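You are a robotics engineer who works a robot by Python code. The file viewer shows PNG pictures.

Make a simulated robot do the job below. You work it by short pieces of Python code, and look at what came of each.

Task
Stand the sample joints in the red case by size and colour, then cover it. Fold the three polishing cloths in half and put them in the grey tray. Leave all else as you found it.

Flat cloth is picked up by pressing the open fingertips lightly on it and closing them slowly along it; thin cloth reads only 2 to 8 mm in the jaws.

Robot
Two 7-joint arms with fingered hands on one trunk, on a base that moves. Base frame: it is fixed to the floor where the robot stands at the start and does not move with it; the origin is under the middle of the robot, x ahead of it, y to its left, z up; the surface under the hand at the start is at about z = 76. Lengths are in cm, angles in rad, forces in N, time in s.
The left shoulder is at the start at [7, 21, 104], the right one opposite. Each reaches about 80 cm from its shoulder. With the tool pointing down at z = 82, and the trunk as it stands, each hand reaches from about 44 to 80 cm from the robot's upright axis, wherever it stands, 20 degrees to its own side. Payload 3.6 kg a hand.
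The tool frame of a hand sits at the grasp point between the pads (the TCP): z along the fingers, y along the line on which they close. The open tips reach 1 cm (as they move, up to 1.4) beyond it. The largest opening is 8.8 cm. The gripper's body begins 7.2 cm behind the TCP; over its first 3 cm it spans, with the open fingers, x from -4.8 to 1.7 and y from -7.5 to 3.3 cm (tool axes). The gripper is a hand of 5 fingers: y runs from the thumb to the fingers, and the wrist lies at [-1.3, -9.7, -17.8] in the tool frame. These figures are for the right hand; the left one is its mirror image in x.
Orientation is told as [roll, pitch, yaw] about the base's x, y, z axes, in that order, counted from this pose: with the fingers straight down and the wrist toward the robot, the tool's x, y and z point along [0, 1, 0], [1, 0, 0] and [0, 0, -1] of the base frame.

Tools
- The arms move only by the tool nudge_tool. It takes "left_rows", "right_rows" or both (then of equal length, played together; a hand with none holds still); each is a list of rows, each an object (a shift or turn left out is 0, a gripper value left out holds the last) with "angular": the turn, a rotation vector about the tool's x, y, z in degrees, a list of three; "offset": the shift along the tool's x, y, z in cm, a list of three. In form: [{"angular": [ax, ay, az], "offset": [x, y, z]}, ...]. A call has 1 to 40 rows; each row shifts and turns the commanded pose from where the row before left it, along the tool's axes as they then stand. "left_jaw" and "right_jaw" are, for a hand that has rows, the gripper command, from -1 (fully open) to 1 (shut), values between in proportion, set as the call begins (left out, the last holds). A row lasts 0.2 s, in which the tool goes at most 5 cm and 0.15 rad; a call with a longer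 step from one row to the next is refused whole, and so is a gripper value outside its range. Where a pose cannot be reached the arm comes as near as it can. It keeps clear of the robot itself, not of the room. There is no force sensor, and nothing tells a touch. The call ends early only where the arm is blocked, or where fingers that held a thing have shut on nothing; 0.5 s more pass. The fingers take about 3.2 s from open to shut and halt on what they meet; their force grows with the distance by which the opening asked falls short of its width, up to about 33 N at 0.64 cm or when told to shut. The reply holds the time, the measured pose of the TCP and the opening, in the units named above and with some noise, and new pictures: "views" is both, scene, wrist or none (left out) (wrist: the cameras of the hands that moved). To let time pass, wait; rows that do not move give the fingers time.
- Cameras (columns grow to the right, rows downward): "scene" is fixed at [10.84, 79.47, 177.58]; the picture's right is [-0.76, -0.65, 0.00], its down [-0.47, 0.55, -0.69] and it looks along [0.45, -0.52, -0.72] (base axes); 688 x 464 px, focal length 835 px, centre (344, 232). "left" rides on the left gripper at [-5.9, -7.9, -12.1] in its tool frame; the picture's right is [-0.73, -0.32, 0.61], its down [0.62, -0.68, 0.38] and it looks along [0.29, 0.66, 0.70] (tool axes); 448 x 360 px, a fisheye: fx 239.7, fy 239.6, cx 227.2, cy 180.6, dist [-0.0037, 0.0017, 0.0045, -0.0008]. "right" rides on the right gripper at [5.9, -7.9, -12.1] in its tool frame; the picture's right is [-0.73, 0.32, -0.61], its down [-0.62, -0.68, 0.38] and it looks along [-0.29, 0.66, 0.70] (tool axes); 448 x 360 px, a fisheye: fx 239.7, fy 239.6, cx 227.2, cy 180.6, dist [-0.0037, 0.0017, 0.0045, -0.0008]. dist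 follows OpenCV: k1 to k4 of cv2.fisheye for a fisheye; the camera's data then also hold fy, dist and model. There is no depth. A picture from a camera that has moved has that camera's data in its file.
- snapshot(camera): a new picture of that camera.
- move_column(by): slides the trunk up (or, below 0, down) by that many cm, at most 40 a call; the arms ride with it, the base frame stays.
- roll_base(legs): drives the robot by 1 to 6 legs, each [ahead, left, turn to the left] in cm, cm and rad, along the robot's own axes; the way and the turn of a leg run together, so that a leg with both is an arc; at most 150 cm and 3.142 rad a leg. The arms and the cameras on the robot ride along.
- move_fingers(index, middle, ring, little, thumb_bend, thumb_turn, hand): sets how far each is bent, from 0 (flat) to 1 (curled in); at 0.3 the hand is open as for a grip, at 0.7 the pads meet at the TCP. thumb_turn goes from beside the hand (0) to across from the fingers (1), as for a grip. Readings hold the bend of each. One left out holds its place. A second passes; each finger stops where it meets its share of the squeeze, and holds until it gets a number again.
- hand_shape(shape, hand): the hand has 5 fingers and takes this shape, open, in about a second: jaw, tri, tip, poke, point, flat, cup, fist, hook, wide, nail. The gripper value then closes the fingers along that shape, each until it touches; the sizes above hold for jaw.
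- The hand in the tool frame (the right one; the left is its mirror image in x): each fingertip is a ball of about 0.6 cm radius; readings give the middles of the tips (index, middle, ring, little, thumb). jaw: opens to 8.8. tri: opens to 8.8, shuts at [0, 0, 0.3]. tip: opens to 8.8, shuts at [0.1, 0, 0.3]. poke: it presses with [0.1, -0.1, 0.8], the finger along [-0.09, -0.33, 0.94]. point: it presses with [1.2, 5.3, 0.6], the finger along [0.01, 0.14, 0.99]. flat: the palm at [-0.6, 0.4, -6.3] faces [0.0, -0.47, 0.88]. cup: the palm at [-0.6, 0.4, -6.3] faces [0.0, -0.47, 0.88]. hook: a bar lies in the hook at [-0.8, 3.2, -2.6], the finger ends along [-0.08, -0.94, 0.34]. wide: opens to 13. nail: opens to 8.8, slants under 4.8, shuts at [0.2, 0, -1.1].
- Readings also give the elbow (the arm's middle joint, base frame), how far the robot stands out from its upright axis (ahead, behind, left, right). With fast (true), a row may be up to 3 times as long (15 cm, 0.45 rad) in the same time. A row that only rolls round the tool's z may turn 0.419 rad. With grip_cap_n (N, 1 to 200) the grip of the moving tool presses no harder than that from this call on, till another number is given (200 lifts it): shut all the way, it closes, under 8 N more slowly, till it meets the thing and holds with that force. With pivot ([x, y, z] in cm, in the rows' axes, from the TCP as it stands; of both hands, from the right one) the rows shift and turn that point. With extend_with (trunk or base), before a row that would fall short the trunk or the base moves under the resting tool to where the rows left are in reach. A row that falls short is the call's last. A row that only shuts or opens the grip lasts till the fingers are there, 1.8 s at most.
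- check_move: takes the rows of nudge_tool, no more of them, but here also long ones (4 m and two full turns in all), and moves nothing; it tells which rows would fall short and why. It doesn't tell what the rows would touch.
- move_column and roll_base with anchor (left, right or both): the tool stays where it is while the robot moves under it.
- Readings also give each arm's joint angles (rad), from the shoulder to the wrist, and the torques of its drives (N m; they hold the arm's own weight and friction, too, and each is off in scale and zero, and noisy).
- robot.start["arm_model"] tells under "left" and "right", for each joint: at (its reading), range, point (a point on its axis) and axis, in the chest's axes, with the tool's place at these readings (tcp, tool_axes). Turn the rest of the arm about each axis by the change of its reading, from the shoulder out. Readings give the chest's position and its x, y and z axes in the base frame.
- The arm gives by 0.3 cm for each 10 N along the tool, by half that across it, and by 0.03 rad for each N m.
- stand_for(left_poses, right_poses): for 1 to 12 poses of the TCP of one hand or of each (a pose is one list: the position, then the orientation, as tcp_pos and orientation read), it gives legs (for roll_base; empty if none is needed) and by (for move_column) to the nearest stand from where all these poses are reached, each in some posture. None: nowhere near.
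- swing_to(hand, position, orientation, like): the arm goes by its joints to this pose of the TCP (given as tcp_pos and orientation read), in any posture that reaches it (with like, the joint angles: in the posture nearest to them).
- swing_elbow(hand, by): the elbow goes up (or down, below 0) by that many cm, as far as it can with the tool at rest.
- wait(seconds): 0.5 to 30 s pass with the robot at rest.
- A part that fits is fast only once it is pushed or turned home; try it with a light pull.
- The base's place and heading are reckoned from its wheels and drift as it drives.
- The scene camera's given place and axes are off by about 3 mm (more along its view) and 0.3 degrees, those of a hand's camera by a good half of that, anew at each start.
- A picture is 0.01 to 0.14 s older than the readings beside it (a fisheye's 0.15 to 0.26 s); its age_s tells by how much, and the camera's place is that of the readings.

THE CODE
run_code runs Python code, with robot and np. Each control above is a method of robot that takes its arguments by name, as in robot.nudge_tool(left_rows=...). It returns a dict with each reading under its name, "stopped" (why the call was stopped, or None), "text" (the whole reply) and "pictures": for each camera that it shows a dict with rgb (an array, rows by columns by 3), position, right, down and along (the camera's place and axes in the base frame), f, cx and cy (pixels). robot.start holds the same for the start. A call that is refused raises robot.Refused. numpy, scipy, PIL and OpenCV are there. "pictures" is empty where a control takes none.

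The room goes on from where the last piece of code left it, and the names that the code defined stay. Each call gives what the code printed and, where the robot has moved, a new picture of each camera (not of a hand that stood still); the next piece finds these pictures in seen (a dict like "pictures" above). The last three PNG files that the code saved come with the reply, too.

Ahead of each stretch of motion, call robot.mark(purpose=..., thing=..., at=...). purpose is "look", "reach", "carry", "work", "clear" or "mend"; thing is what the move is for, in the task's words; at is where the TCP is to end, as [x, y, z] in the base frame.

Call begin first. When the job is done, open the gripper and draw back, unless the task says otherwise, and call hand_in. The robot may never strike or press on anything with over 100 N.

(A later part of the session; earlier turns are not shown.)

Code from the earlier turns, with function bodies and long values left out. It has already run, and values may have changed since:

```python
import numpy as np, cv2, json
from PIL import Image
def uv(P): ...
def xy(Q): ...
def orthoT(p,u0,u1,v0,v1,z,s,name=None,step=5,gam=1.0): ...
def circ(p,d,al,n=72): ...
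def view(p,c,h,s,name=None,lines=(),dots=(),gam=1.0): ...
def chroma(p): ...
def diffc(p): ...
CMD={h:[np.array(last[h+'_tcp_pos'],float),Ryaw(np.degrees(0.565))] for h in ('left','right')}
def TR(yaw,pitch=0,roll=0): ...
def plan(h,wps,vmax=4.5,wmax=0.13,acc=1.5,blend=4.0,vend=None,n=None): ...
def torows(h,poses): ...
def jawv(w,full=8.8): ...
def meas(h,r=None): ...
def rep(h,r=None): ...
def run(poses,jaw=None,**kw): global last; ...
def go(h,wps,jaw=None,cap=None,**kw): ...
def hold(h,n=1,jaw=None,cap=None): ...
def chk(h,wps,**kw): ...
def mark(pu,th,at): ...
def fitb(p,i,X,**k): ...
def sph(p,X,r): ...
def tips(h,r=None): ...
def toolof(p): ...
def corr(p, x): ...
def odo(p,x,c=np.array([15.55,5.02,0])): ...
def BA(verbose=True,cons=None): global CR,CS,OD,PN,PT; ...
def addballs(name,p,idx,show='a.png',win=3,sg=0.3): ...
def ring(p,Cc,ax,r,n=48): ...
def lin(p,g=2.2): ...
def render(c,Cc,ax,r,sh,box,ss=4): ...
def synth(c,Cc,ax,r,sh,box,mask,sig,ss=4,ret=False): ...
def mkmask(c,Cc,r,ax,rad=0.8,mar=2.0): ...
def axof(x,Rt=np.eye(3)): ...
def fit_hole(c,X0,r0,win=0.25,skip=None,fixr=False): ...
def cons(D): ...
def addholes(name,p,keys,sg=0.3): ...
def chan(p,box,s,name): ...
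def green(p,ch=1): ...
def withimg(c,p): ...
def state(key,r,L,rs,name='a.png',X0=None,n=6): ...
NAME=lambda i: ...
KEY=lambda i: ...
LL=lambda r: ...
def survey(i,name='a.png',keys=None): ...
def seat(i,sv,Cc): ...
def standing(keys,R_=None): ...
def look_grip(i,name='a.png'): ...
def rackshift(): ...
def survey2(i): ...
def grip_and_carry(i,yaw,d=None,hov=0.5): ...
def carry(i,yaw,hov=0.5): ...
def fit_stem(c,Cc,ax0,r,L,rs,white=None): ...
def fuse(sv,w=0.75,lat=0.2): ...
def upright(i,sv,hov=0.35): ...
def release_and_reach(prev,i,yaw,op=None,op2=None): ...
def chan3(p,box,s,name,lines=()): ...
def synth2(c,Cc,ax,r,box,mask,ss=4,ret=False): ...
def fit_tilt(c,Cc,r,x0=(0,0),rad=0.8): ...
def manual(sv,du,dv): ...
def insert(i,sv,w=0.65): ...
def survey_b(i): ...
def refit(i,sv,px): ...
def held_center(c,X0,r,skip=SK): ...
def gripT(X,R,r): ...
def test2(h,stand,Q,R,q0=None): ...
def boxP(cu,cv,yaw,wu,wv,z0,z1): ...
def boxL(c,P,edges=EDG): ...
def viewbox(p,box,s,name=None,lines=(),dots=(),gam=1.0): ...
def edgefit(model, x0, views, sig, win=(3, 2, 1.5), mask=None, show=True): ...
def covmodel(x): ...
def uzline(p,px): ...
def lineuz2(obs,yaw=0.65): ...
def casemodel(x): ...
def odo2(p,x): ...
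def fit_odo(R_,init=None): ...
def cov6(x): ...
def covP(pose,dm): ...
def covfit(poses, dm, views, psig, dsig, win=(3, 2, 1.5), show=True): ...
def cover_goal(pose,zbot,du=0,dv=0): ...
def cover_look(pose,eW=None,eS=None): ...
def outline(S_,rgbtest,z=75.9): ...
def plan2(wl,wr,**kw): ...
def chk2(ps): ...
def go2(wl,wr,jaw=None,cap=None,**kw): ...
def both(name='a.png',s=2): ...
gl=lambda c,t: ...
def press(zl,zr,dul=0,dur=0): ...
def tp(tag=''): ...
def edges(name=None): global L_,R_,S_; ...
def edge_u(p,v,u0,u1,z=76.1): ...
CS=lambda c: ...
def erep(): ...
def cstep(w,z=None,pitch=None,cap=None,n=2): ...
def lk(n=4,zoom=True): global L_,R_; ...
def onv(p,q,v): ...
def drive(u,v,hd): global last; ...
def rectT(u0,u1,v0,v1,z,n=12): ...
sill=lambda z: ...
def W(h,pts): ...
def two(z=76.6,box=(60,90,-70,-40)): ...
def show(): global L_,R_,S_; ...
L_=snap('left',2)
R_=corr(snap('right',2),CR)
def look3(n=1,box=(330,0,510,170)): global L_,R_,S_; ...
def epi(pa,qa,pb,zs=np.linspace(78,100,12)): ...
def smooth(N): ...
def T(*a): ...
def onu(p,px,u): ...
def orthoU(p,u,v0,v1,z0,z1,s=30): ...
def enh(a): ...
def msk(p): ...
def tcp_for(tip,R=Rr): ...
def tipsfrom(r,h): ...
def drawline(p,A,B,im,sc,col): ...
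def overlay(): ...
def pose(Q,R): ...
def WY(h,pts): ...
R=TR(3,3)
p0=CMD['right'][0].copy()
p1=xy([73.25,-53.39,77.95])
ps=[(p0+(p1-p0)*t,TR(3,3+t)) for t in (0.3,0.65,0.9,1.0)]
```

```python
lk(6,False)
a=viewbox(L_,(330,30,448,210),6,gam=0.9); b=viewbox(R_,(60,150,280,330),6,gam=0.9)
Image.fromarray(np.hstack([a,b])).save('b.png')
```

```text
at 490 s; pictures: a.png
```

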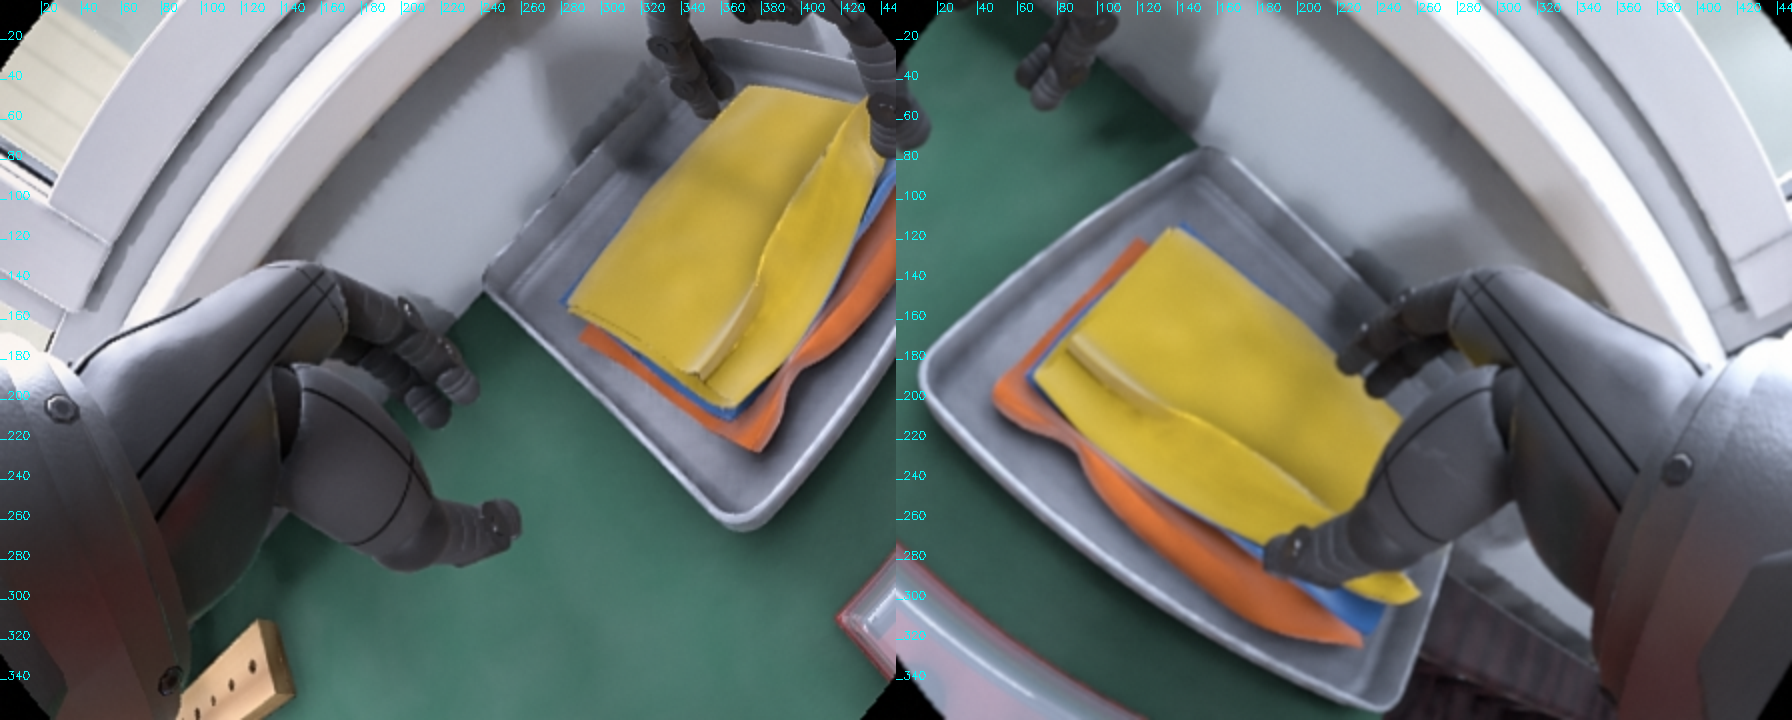

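```python
print(a.shape,b.shape)
Image.fromarray(np.hstack([a,b])).resize((1800,int(1080*1800/(a.shape[1]+b.shape[1])))).save('z1.png')
T((L_,(349,186)),(R_,(86,170)))
T((L_,(434,47)),(R_,(262,298)))
T((L_,(382,130)),(R_,(147,208)))
T((L_,(284,155)),(R_,(138,114)))
T((L_,(362,203)),(R_,(69,188)))
```

```text
(1080, 708, 3) (1080, 1320, 3)
[ 72.19 -44.89  77.77] ([array([0.1, 0.1]), array([ 0.1, -0.1])],)
[ 75.29 -68.62  74.14] ([array([4.3, 1. ]), array([ 0.9, -4.7])],)
[ 73.12 -50.79  78.04] ([array([-0.6, -0.4]), array([-0.4,  0.7])],)
[ 82.19 -43.53  75.62] ([array([-0.4, -0.3]), array([-0.3,  0.4])],)
[ 70.52 -44.67  76.79] ([array([1.5, 1. ]), array([ 0.9, -1.6])],)
at 490 s; pictures: z1.png
```

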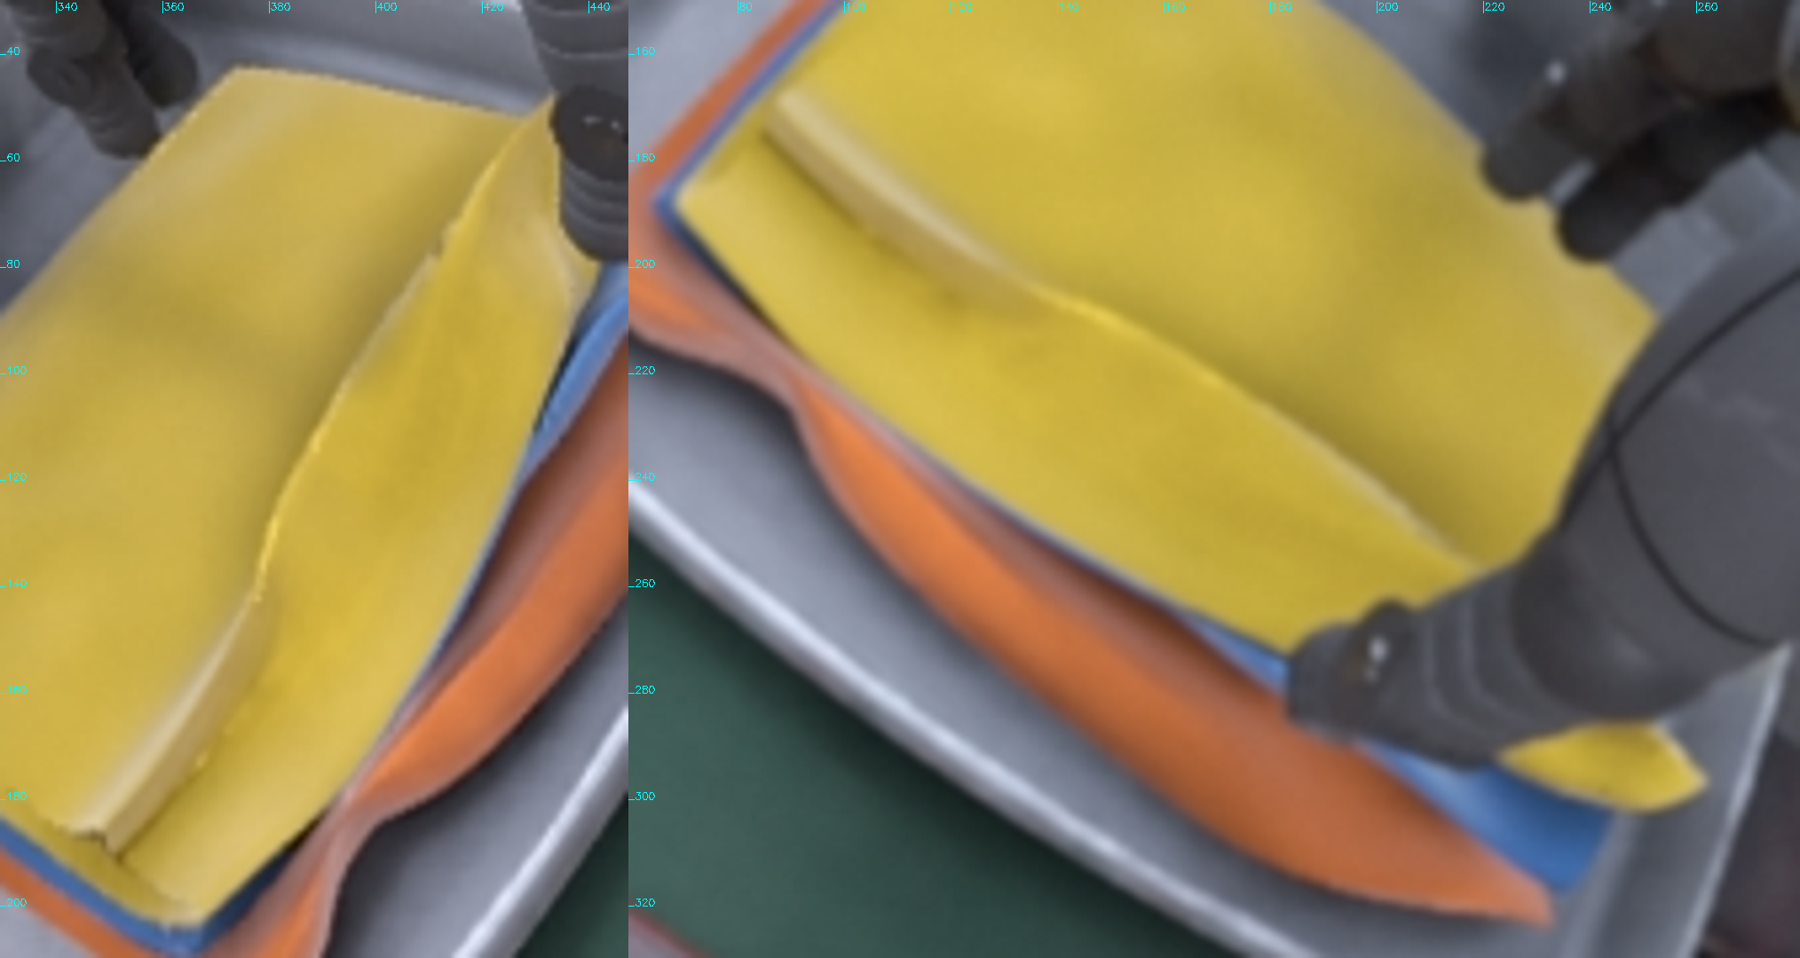

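```python
tgt=xy([77.0,-59.0,78.0])
mark('reach','yellow polishing cloth',tgt)
ps=plan('right',[(xy([77.0,-59.0,83.2]),TR(3,7),1.5),(tgt,TR(3,7))],vmax=1.0,acc=0.5,vend=0.35,n=15)
for p,R in ps: print(np.round(uv(p),1),end=' ')
print()
run({'right':ps},jawv(1.5))
tp('behind ridge'); lk(3,False); two(77.4,(62,90,-68,-40))
```

```text
[ 72.7 -54.7  84. ] [ 73.2 -55.2  83.9] [ 73.8 -55.8  83.8] [ 74.4 -56.4  83.7] [ 75.  -57.   83.6] [ 75.6 -57.6  83.4] [ 76.2 -58.2  83.3] [ 76.7 -58.7  82.9] [ 77.  -59.   82.1] [ 77.  -59.   81.2] [ 77.  -59.   80.4] [ 77.  -59.   79.5] [ 77.  -59.   78.7] [ 77.  -59.   78.2] [ 77. -59.  78.] 
right t 493.3 stop None uv [ 77.   -59.04  78.07] err [ 0.   -0.04  0.07] rot err [ 0.15 -0.07  0.19] w 1.65 chest z 103.87
   tips [[0.73, 1.32, 0.27], [-0.83, 1.45, 0.32], [-2.1, -0.61, -4.7], [-3.14, -0.67, -5.22], [0.04, -1.37, 0.25]] q [1.749, 0.824, -2.068, 1.464, -1.765, 0.787, -2.419] tau [9.26, -2.82, 4.69, -2.34, -0.12, -0.21, 0.01]
left w 3.67 bend [0.53, 0.54, 0.95, 0.96, 0.52, 1.0] | idx [ 74.8  -38.44  84.38] mid [ 74.92 -37.04  84.45] th [ 70.07 -36.91  84.15] | tool z [0.33 0.25 0.22] y [ 2.45  2.33 -2.48]
right w 1.65 bend [0.64, 0.63, 0.95, 0.96, 0.63, 1.0] | idx [ 78.24 -58.24  77.65] mid [ 78.45 -59.79  77.58] th [ 75.61 -59.07  77.99] | tool z [0.27 0.32 0.25] y [ 1.32  1.45 -1.37]
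at 493 s; pictures: scene, right, a.png, c.png
```

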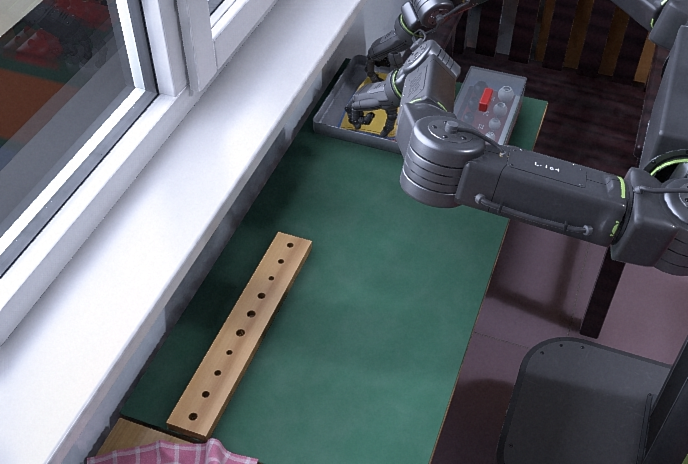

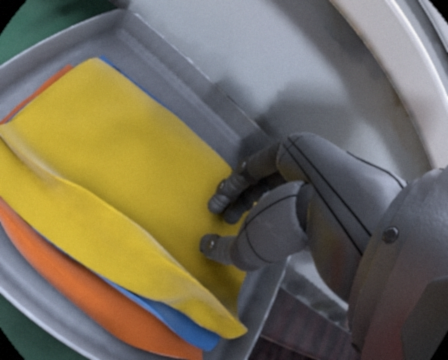

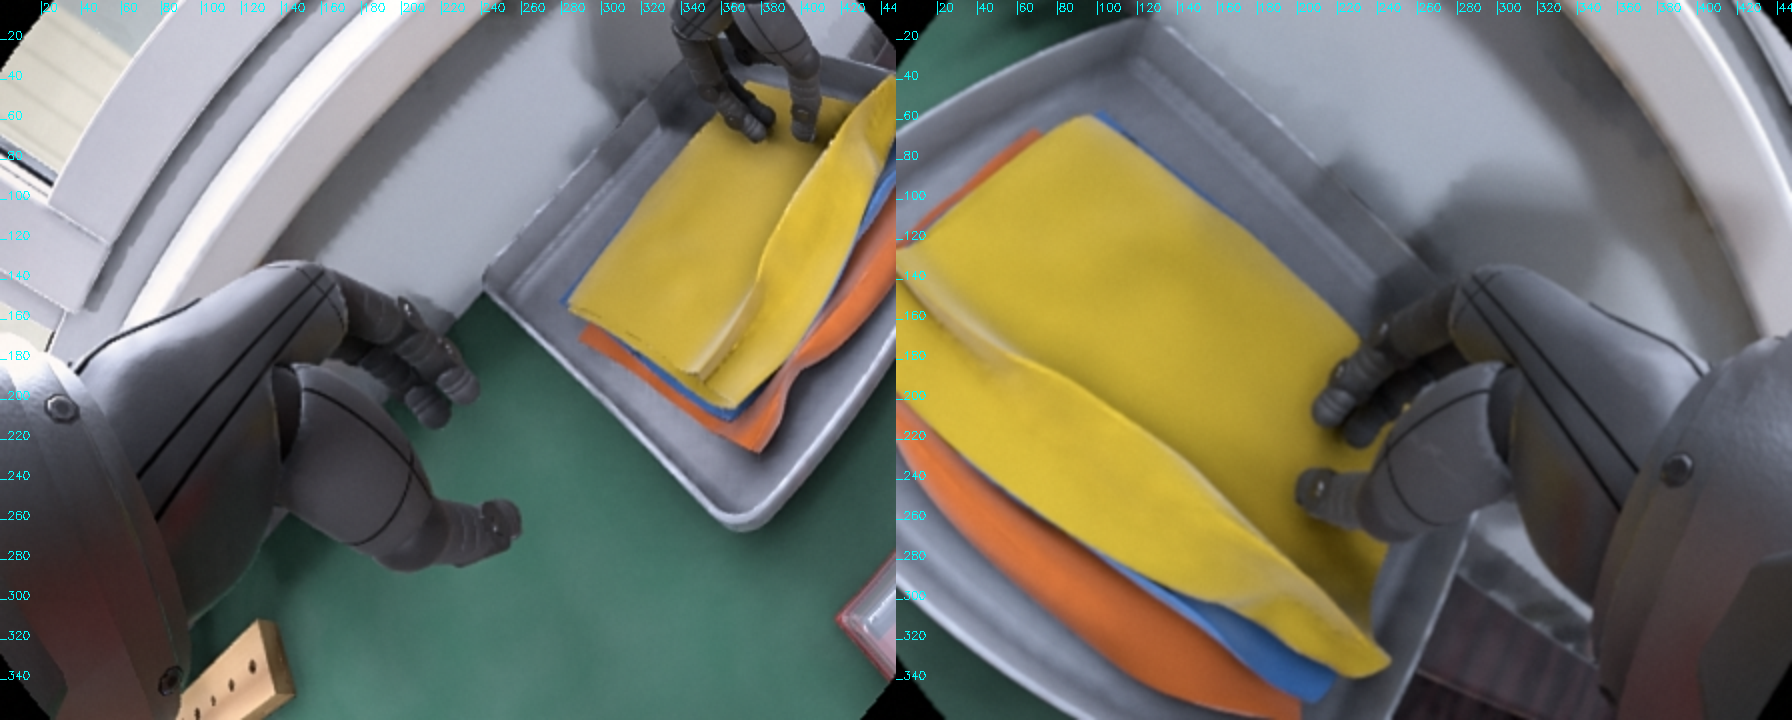

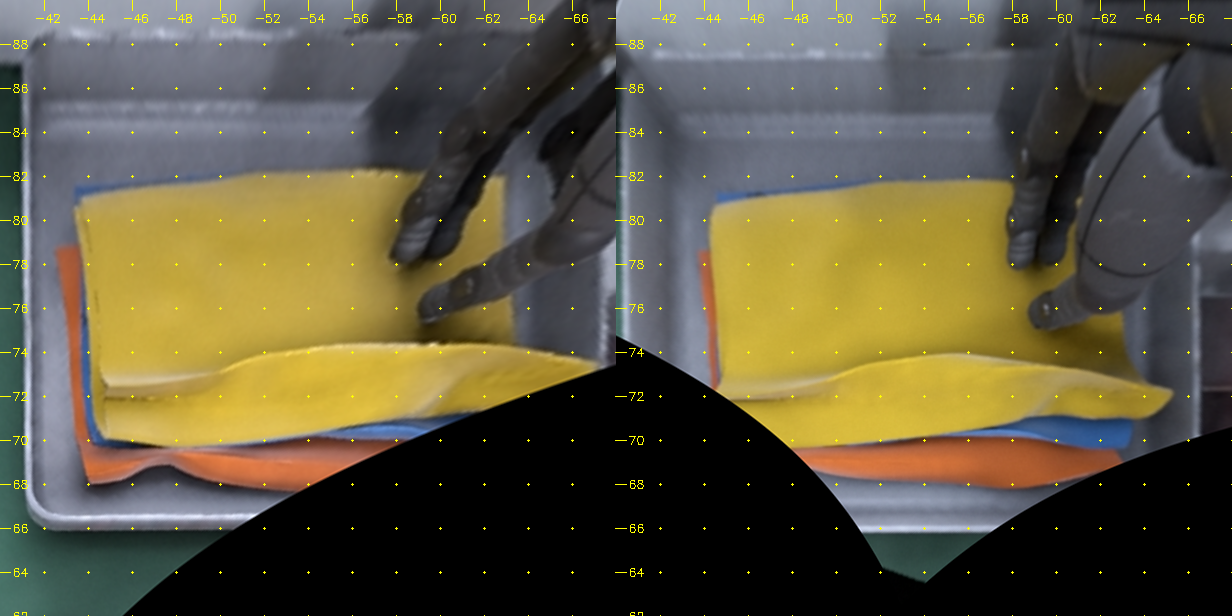

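```python
mark('work','yellow polishing cloth',xy([73.9,-59.15,77.95]))
p0=xy([77.0,-59.0,77.87]); p1=xy([75.45,-59.08,77.9])
ps=[(p0+(p1-p0)*t,TR(3,7-2*t)) for t in (0.15,0.35,0.55,0.75,0.92,1.0)]
run({'right':ps},jawv(4.5))
tp('push fold'); lk(3,False); two(77.4,(62,90,-68,-40))
```

```text
right t 495.1 stop None uv [ 75.52 -59.09  78.09] err [ 0.07 -0.01  0.19] rot err [ 0.18 -0.13  0.08] w 4.03 chest z 103.87
   tips [[0.7, 2.69, 0.3], [-0.75, 2.82, 0.27], [-2.13, -0.57, -4.9], [-2.99, -0.72, -5.34], [0.05, -2.25, 0.29]] q [1.766, 0.885, -2.082, 1.574, -1.873, 0.773, -2.318] tau [8.26, -3.01, 3.96, -0.82, 0.25, 0.18, -0.03]
left w 3.67 bend [0.53, 0.54, 0.95, 0.96, 0.52, 1.0] | idx [ 74.79 -38.42  84.35] mid [ 74.91 -37.02  84.42] th [ 70.06 -36.88  84.12] | tool z [0.33 0.25 0.22] y [ 2.45  2.33 -2.48]
right w 4.03 bend [0.5, 0.5, 0.97, 0.98, 0.54, 1.0] | idx [ 78.14 -58.25  77.57] mid [ 78.35 -59.69  77.58] th [ 73.26 -59.17  77.99] | tool z [0.3  0.27 0.29] y [ 2.69  2.82 -2.25]
at 495 s; pictures: scene, right, a.png, c.png
```

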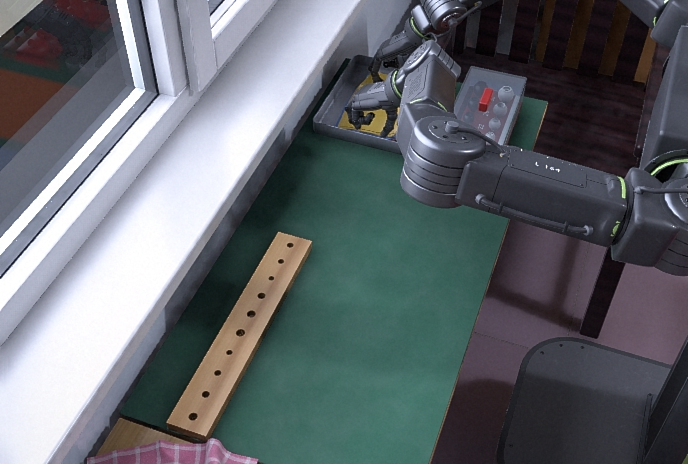

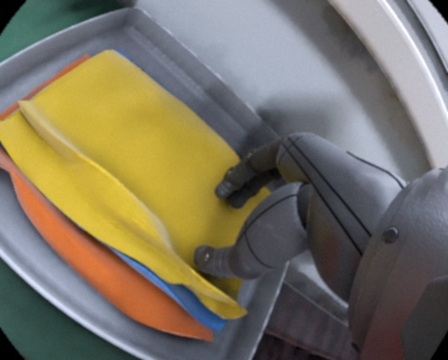

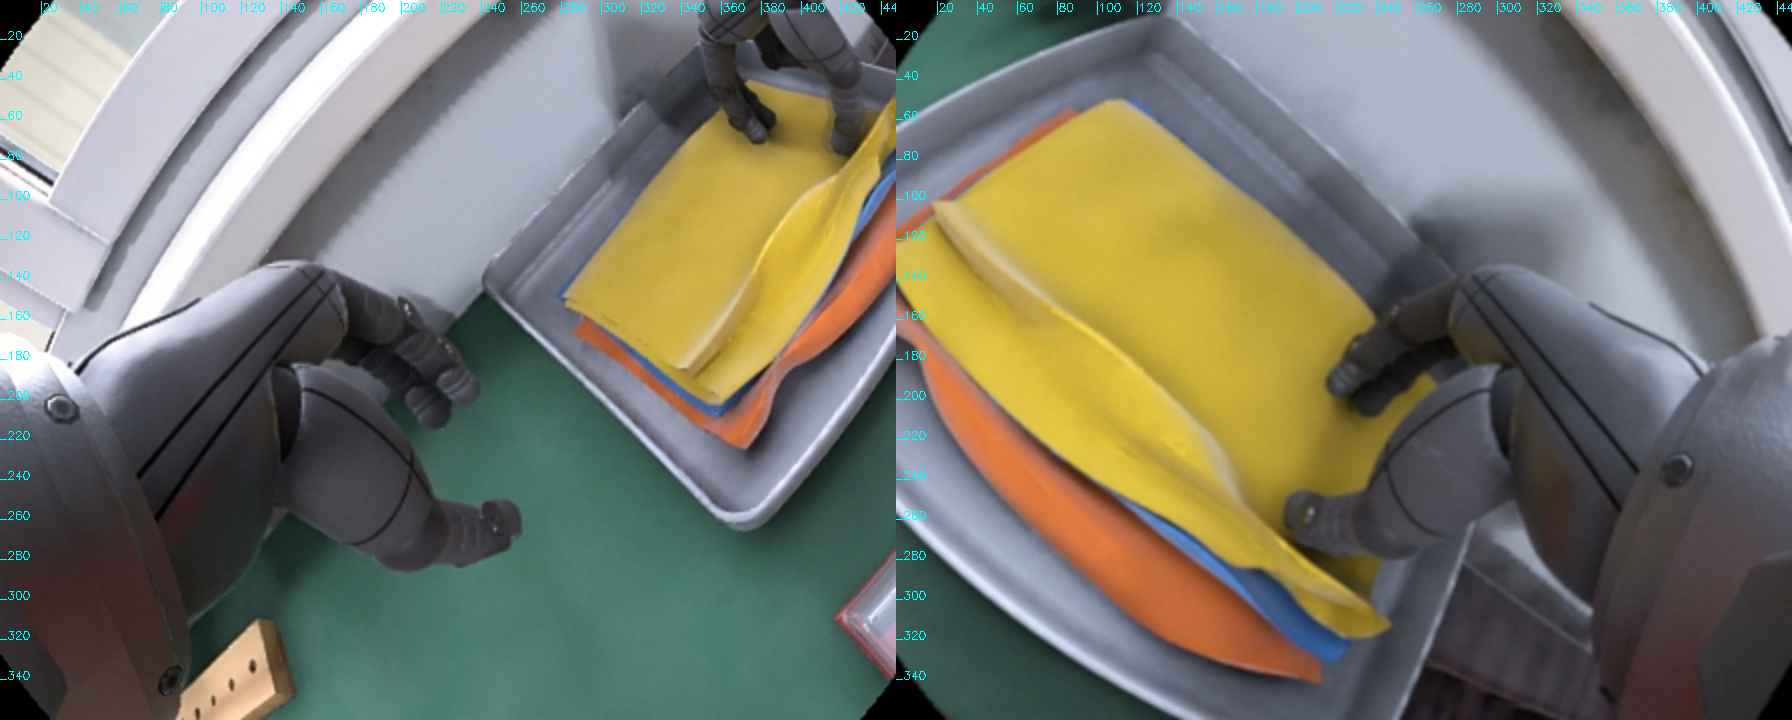

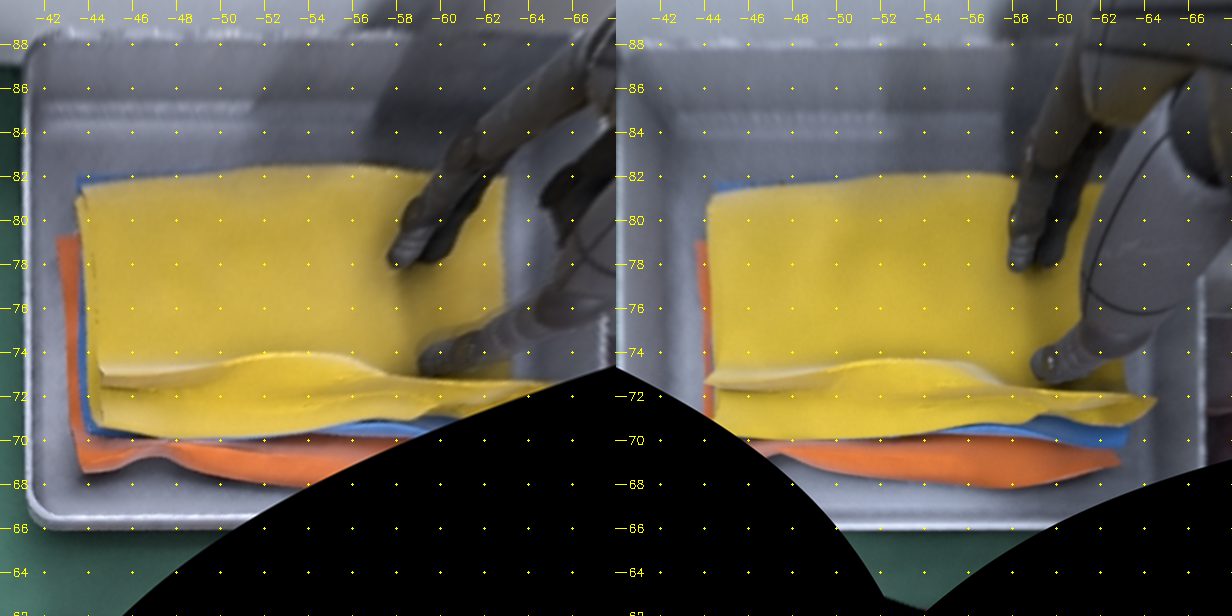

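```python
p0=xy([75.45,-59.08,78.15]); p1=xy([73.8,-59.16,78.17])
ps=[(p0+(p1-p0)*t,TR(3,8-2.3*t)) for t in (0.15,0.35,0.55,0.75,0.92,1.0)]
run({'right':ps},jawv(7.5))
tp('push fold 2'); lk(3,False); two(77.4,(62,90,-68,-40))
```

```text
right t 497.1 stop None uv [ 73.84 -59.17  78.35] err [ 0.04 -0.01  0.18] rot err [ 0.23 -0.24  0.08] w 7.59 chest z 103.86
   tips [[0.72, 4.43, 0.31], [-0.71, 4.28, 0.35], [-2.06, -0.56, -4.8], [-3.02, -0.67, -5.23], [-0.02, -4.52, 0.35]] q [1.785, 0.929, -2.086, 1.651, -1.899, 0.801, -2.288] tau [7.97, -2.17, 4.59, -1.24, 0.35, 0.15, 0.03]
left w 3.67 bend [0.53, 0.54, 0.95, 0.96, 0.52, 1.0] | idx [ 74.8  -38.41  84.35] mid [ 74.92 -37.01  84.42] th [ 70.07 -36.88  84.12] | tool z [0.33 0.25 0.22] y [ 2.45  2.33 -2.48]
right w 7.59 bend [0.36, 0.36, 0.95, 0.96, 0.35, 0.98] | idx [ 78.18 -58.22  77.63] mid [ 78.1  -59.66  77.6 ] th [ 69.32 -59.44  78.43] | tool z [0.31 0.35 0.35] y [ 4.43  4.28 -4.52]
at 497 s; pictures: scene, right, a.png, c.png
```

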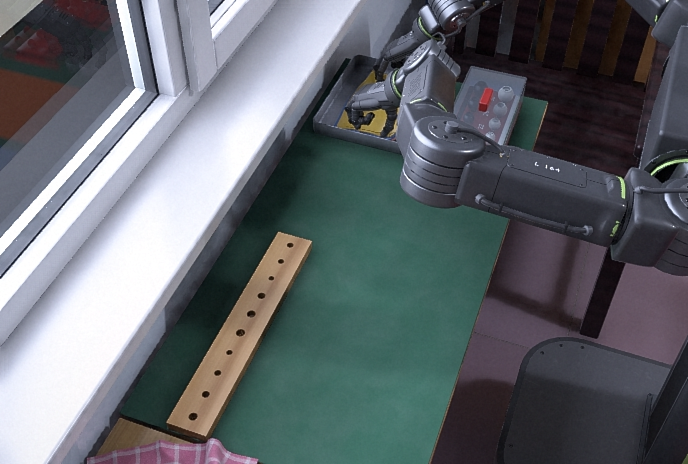

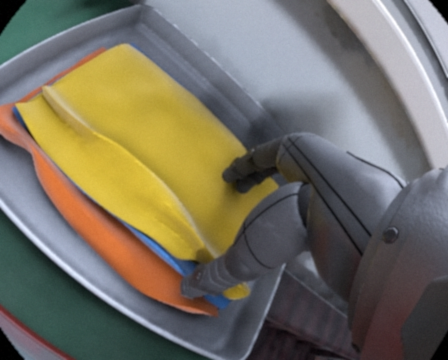

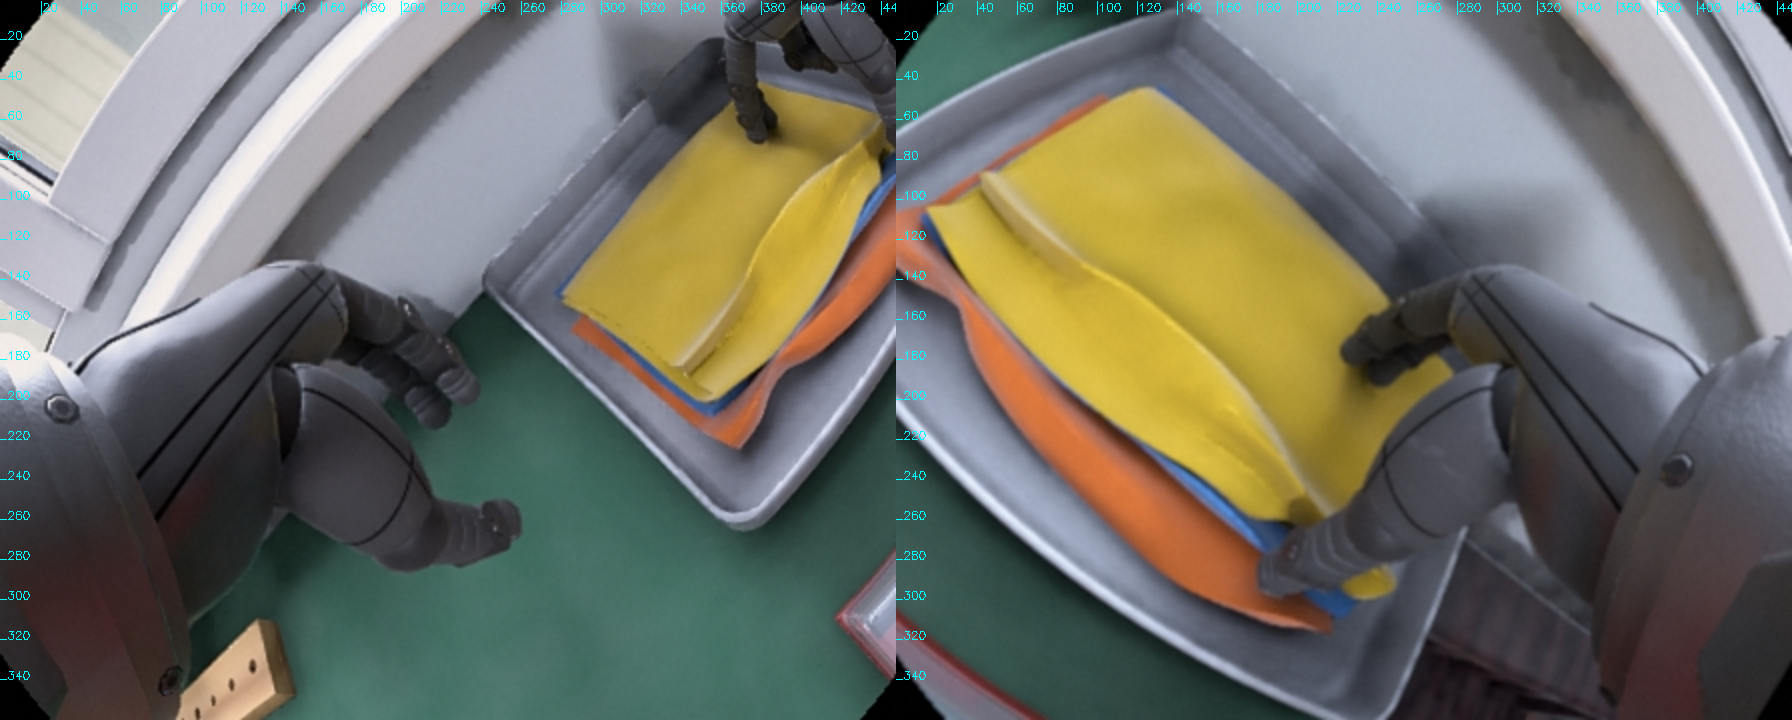

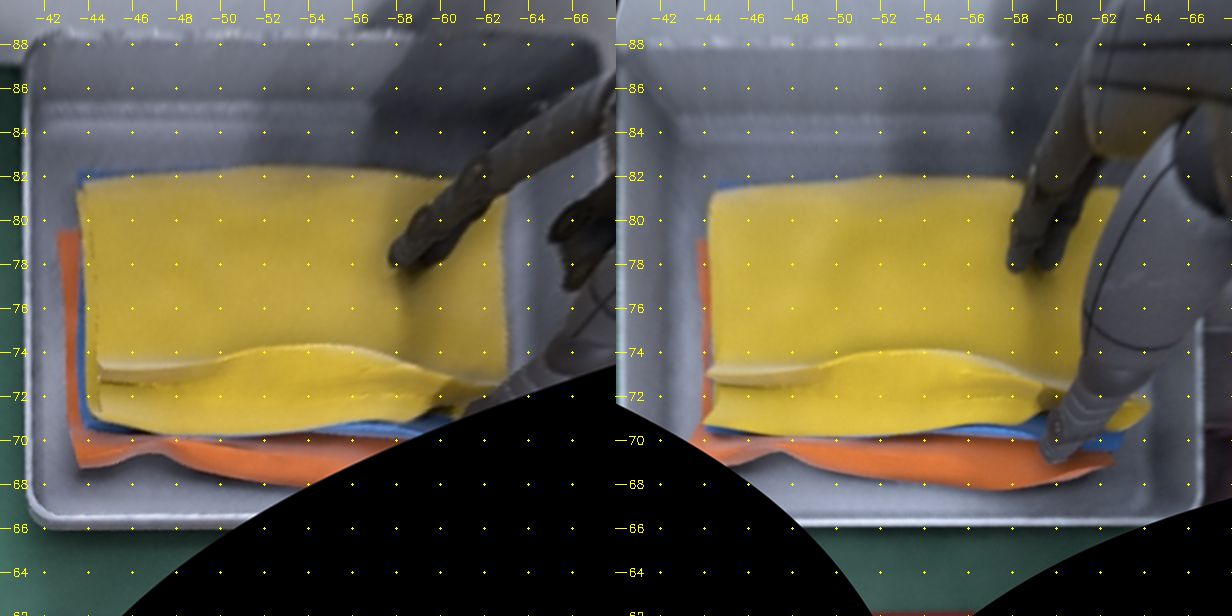

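```python
mark('clear','yellow polishing cloth',xy([71.5,-59.5,87.0]))
go('right',[(xy([73.8,-59.16,80.5]),TR(3,4),1.0),(xy([71.5,-59.5,87.0]),TR(3,0))],jaw=-1,acc=0.8)
lk(4,False); two(77.4,(62,90,-68,-40))
```

```text
right t 499.2 stop None uv [ 71.49 -59.49  87.  ] err [-0.01  0.01  0.  ] rot err [ 0.2   0.27 -0.02] w 8.29 chest z 103.84
   tips [[0.78, 5.0, 0.2], [-0.71, 4.98, 0.31], [-2.06, -0.56, -4.8], [-3.02, -0.67, -5.23], [0.05, -5.1, 0.08]] q [1.981, 1.068, -2.054, 1.857, -1.901, 0.929, -2.269] tau [8.63, -5.64, 7.11, -2.13, -0.21, -0.38, -0.03]
at 499 s; pictures: scene, right, a.png, c.png
```

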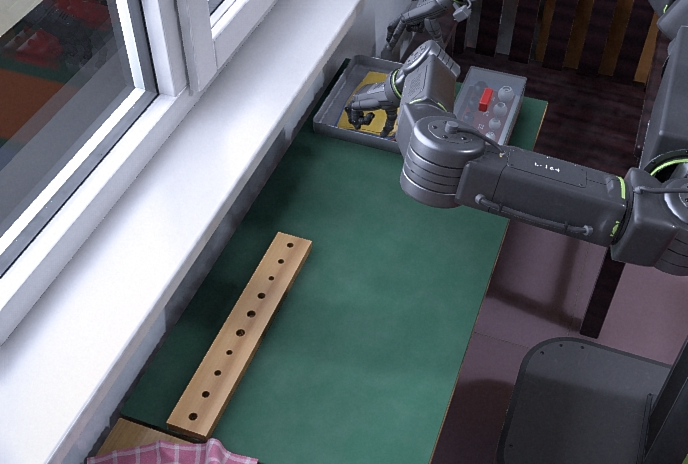

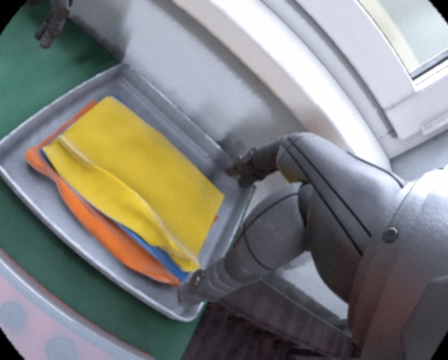

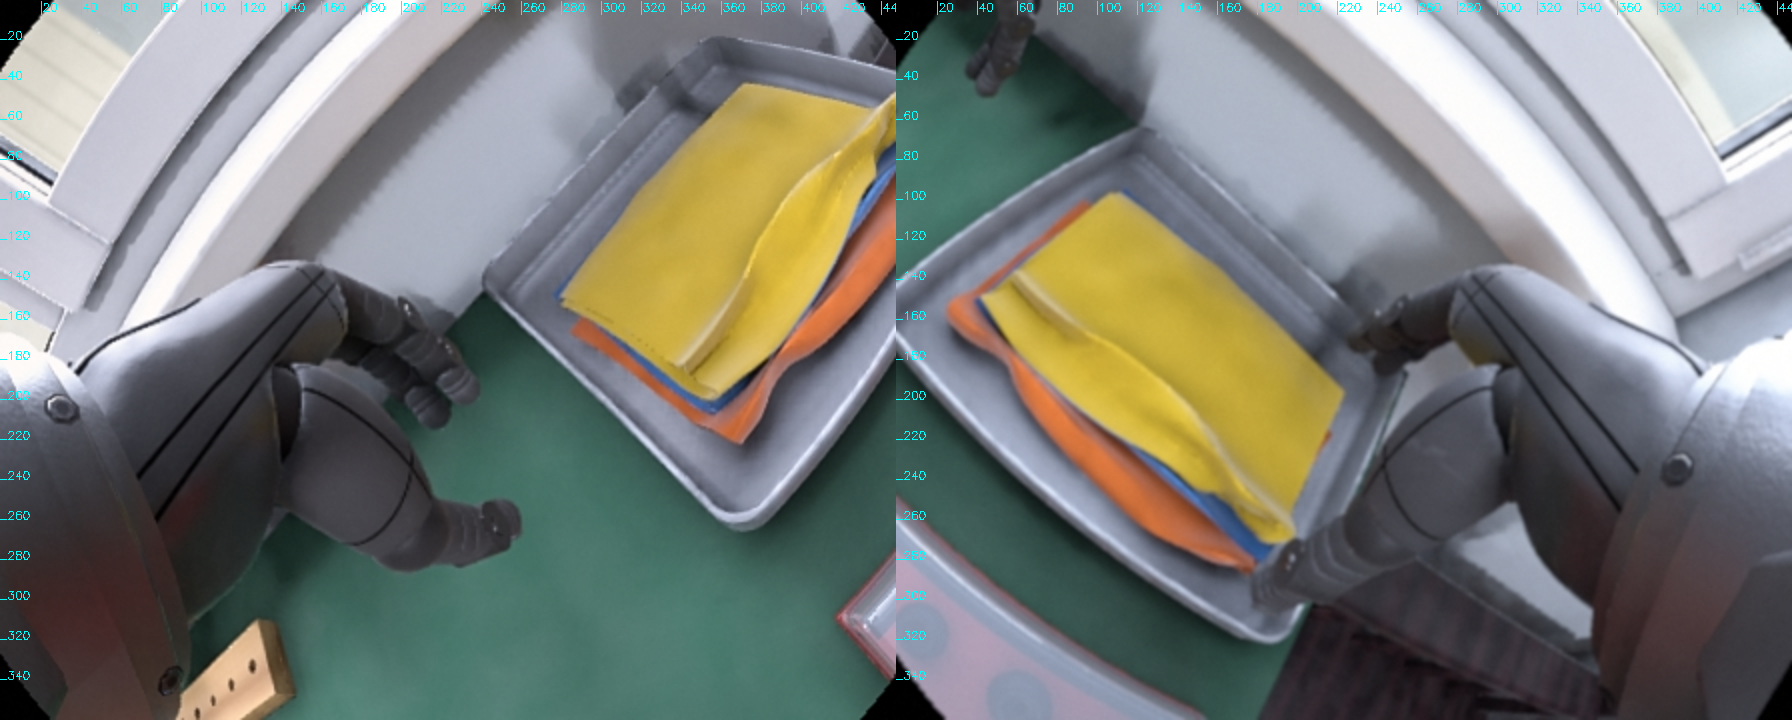

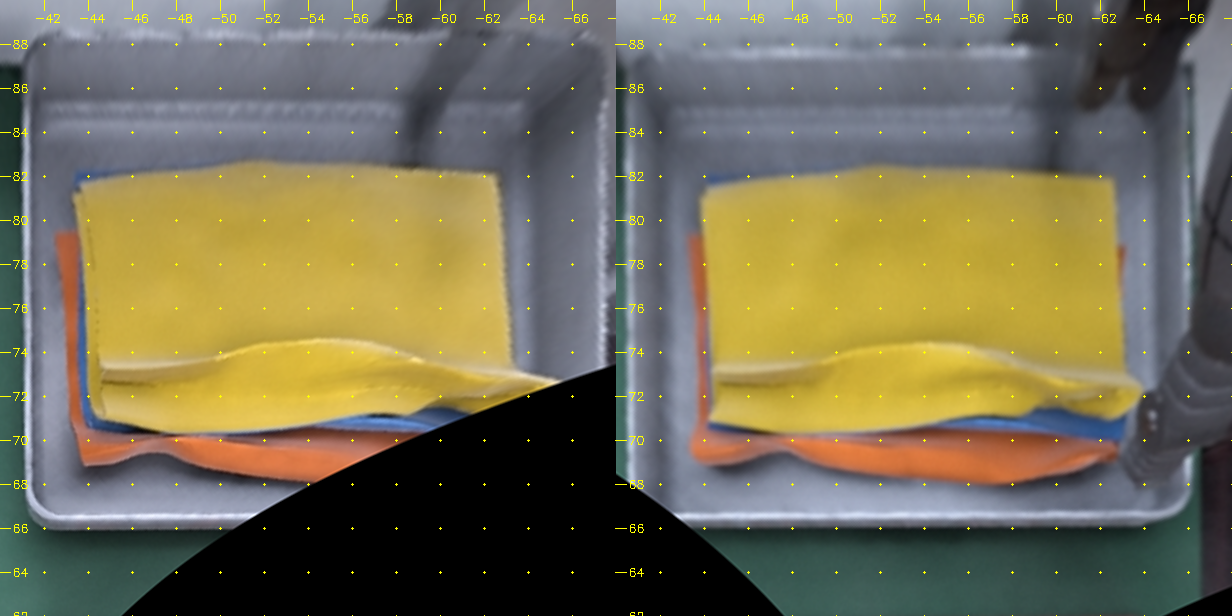

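```python
wl=[(xy([69,-35,91]),TR(-8,-2),3.0),(xy([62,-30,98]),TR(-5,0))]
wr=[(xy([68.5,-59.5,93]),TR(3,0),3.0),(xy([62,-59,99]),TR(3,0))]
P2=plan2(wl,wr,vmax=3.5,acc=1.2)
print(chk2(P2))
```

```text
every row is in reach
left fingertips at the last pose, as now bent (base frame): [[71.0, -7.1, 97.7], [70.6, -5.7, 97.7], [67.4, -5.1, 102.6], [67.0, -4.2, 103.2], [66.1, -7.7, 97.8]]
right fingertips at the last pose, as now bent (base frame): [[82.7, -31.6, 98.8], [83.3, -33.0, 98.7], [78.7, -36.4, 103.7], [79.0, -37.3, 104.2], [73.8, -36.2, 98.9]]
None
at 499 s; pictures: scene
```

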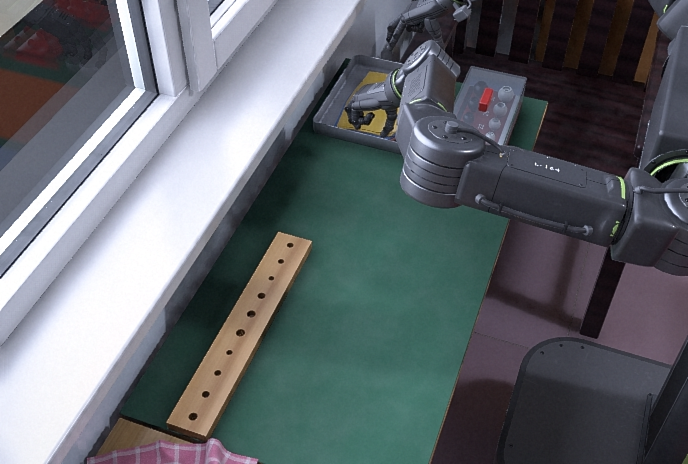

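```python
mark('clear','polishing cloths in the grey tray',xy([62,-59,99]))
run(P2,-1)
look3(5,(290,20,560,200))
orthoT(R_,46,90,-70,-38,77.4,22,'c.png',step=2)
```

```text
left t 501.4 stop None uv [ 62.02 -30.    98.02] err [ 0.02 -0.    0.02] rot err [ 0.04 -0.17 -0.1 ] w 8.68 chest z 103.9
   tips [[-0.68, 4.95, 0.19], [0.71, 4.96, 0.31], [2.12, -0.63, -4.57], [3.03, -0.82, -5.24], [0.02, -4.99, 0.07]] q [2.307, 0.422, -1.953, 2.026, -1.655, 1.173, -1.607] tau [11.29, 0.78, 4.5, -3.02, -0.38, 0.06, 0.01]
right t 501.4 stop None uv [ 62.01 -59.07  98.97] err [ 0.01 -0.07 -0.03] rot err [0.14 0.25 0.09] w 8.29 chest z 103.9
   tips [[0.78, 5.0, 0.2], [-0.71, 4.98, 0.31], [-2.06, -0.56, -4.8], [-3.02, -0.67, -5.23], [0.05, -5.1, 0.08]] q [2.283, 1.26, -1.918, 2.14, -1.684, 1.295, -2.297] tau [5.87, -7.46, 6.07, -2.48, -0.18, -0.34, -0.03]
at 501 s; pictures: scene, right, left, a.png, s.png, c.png
```

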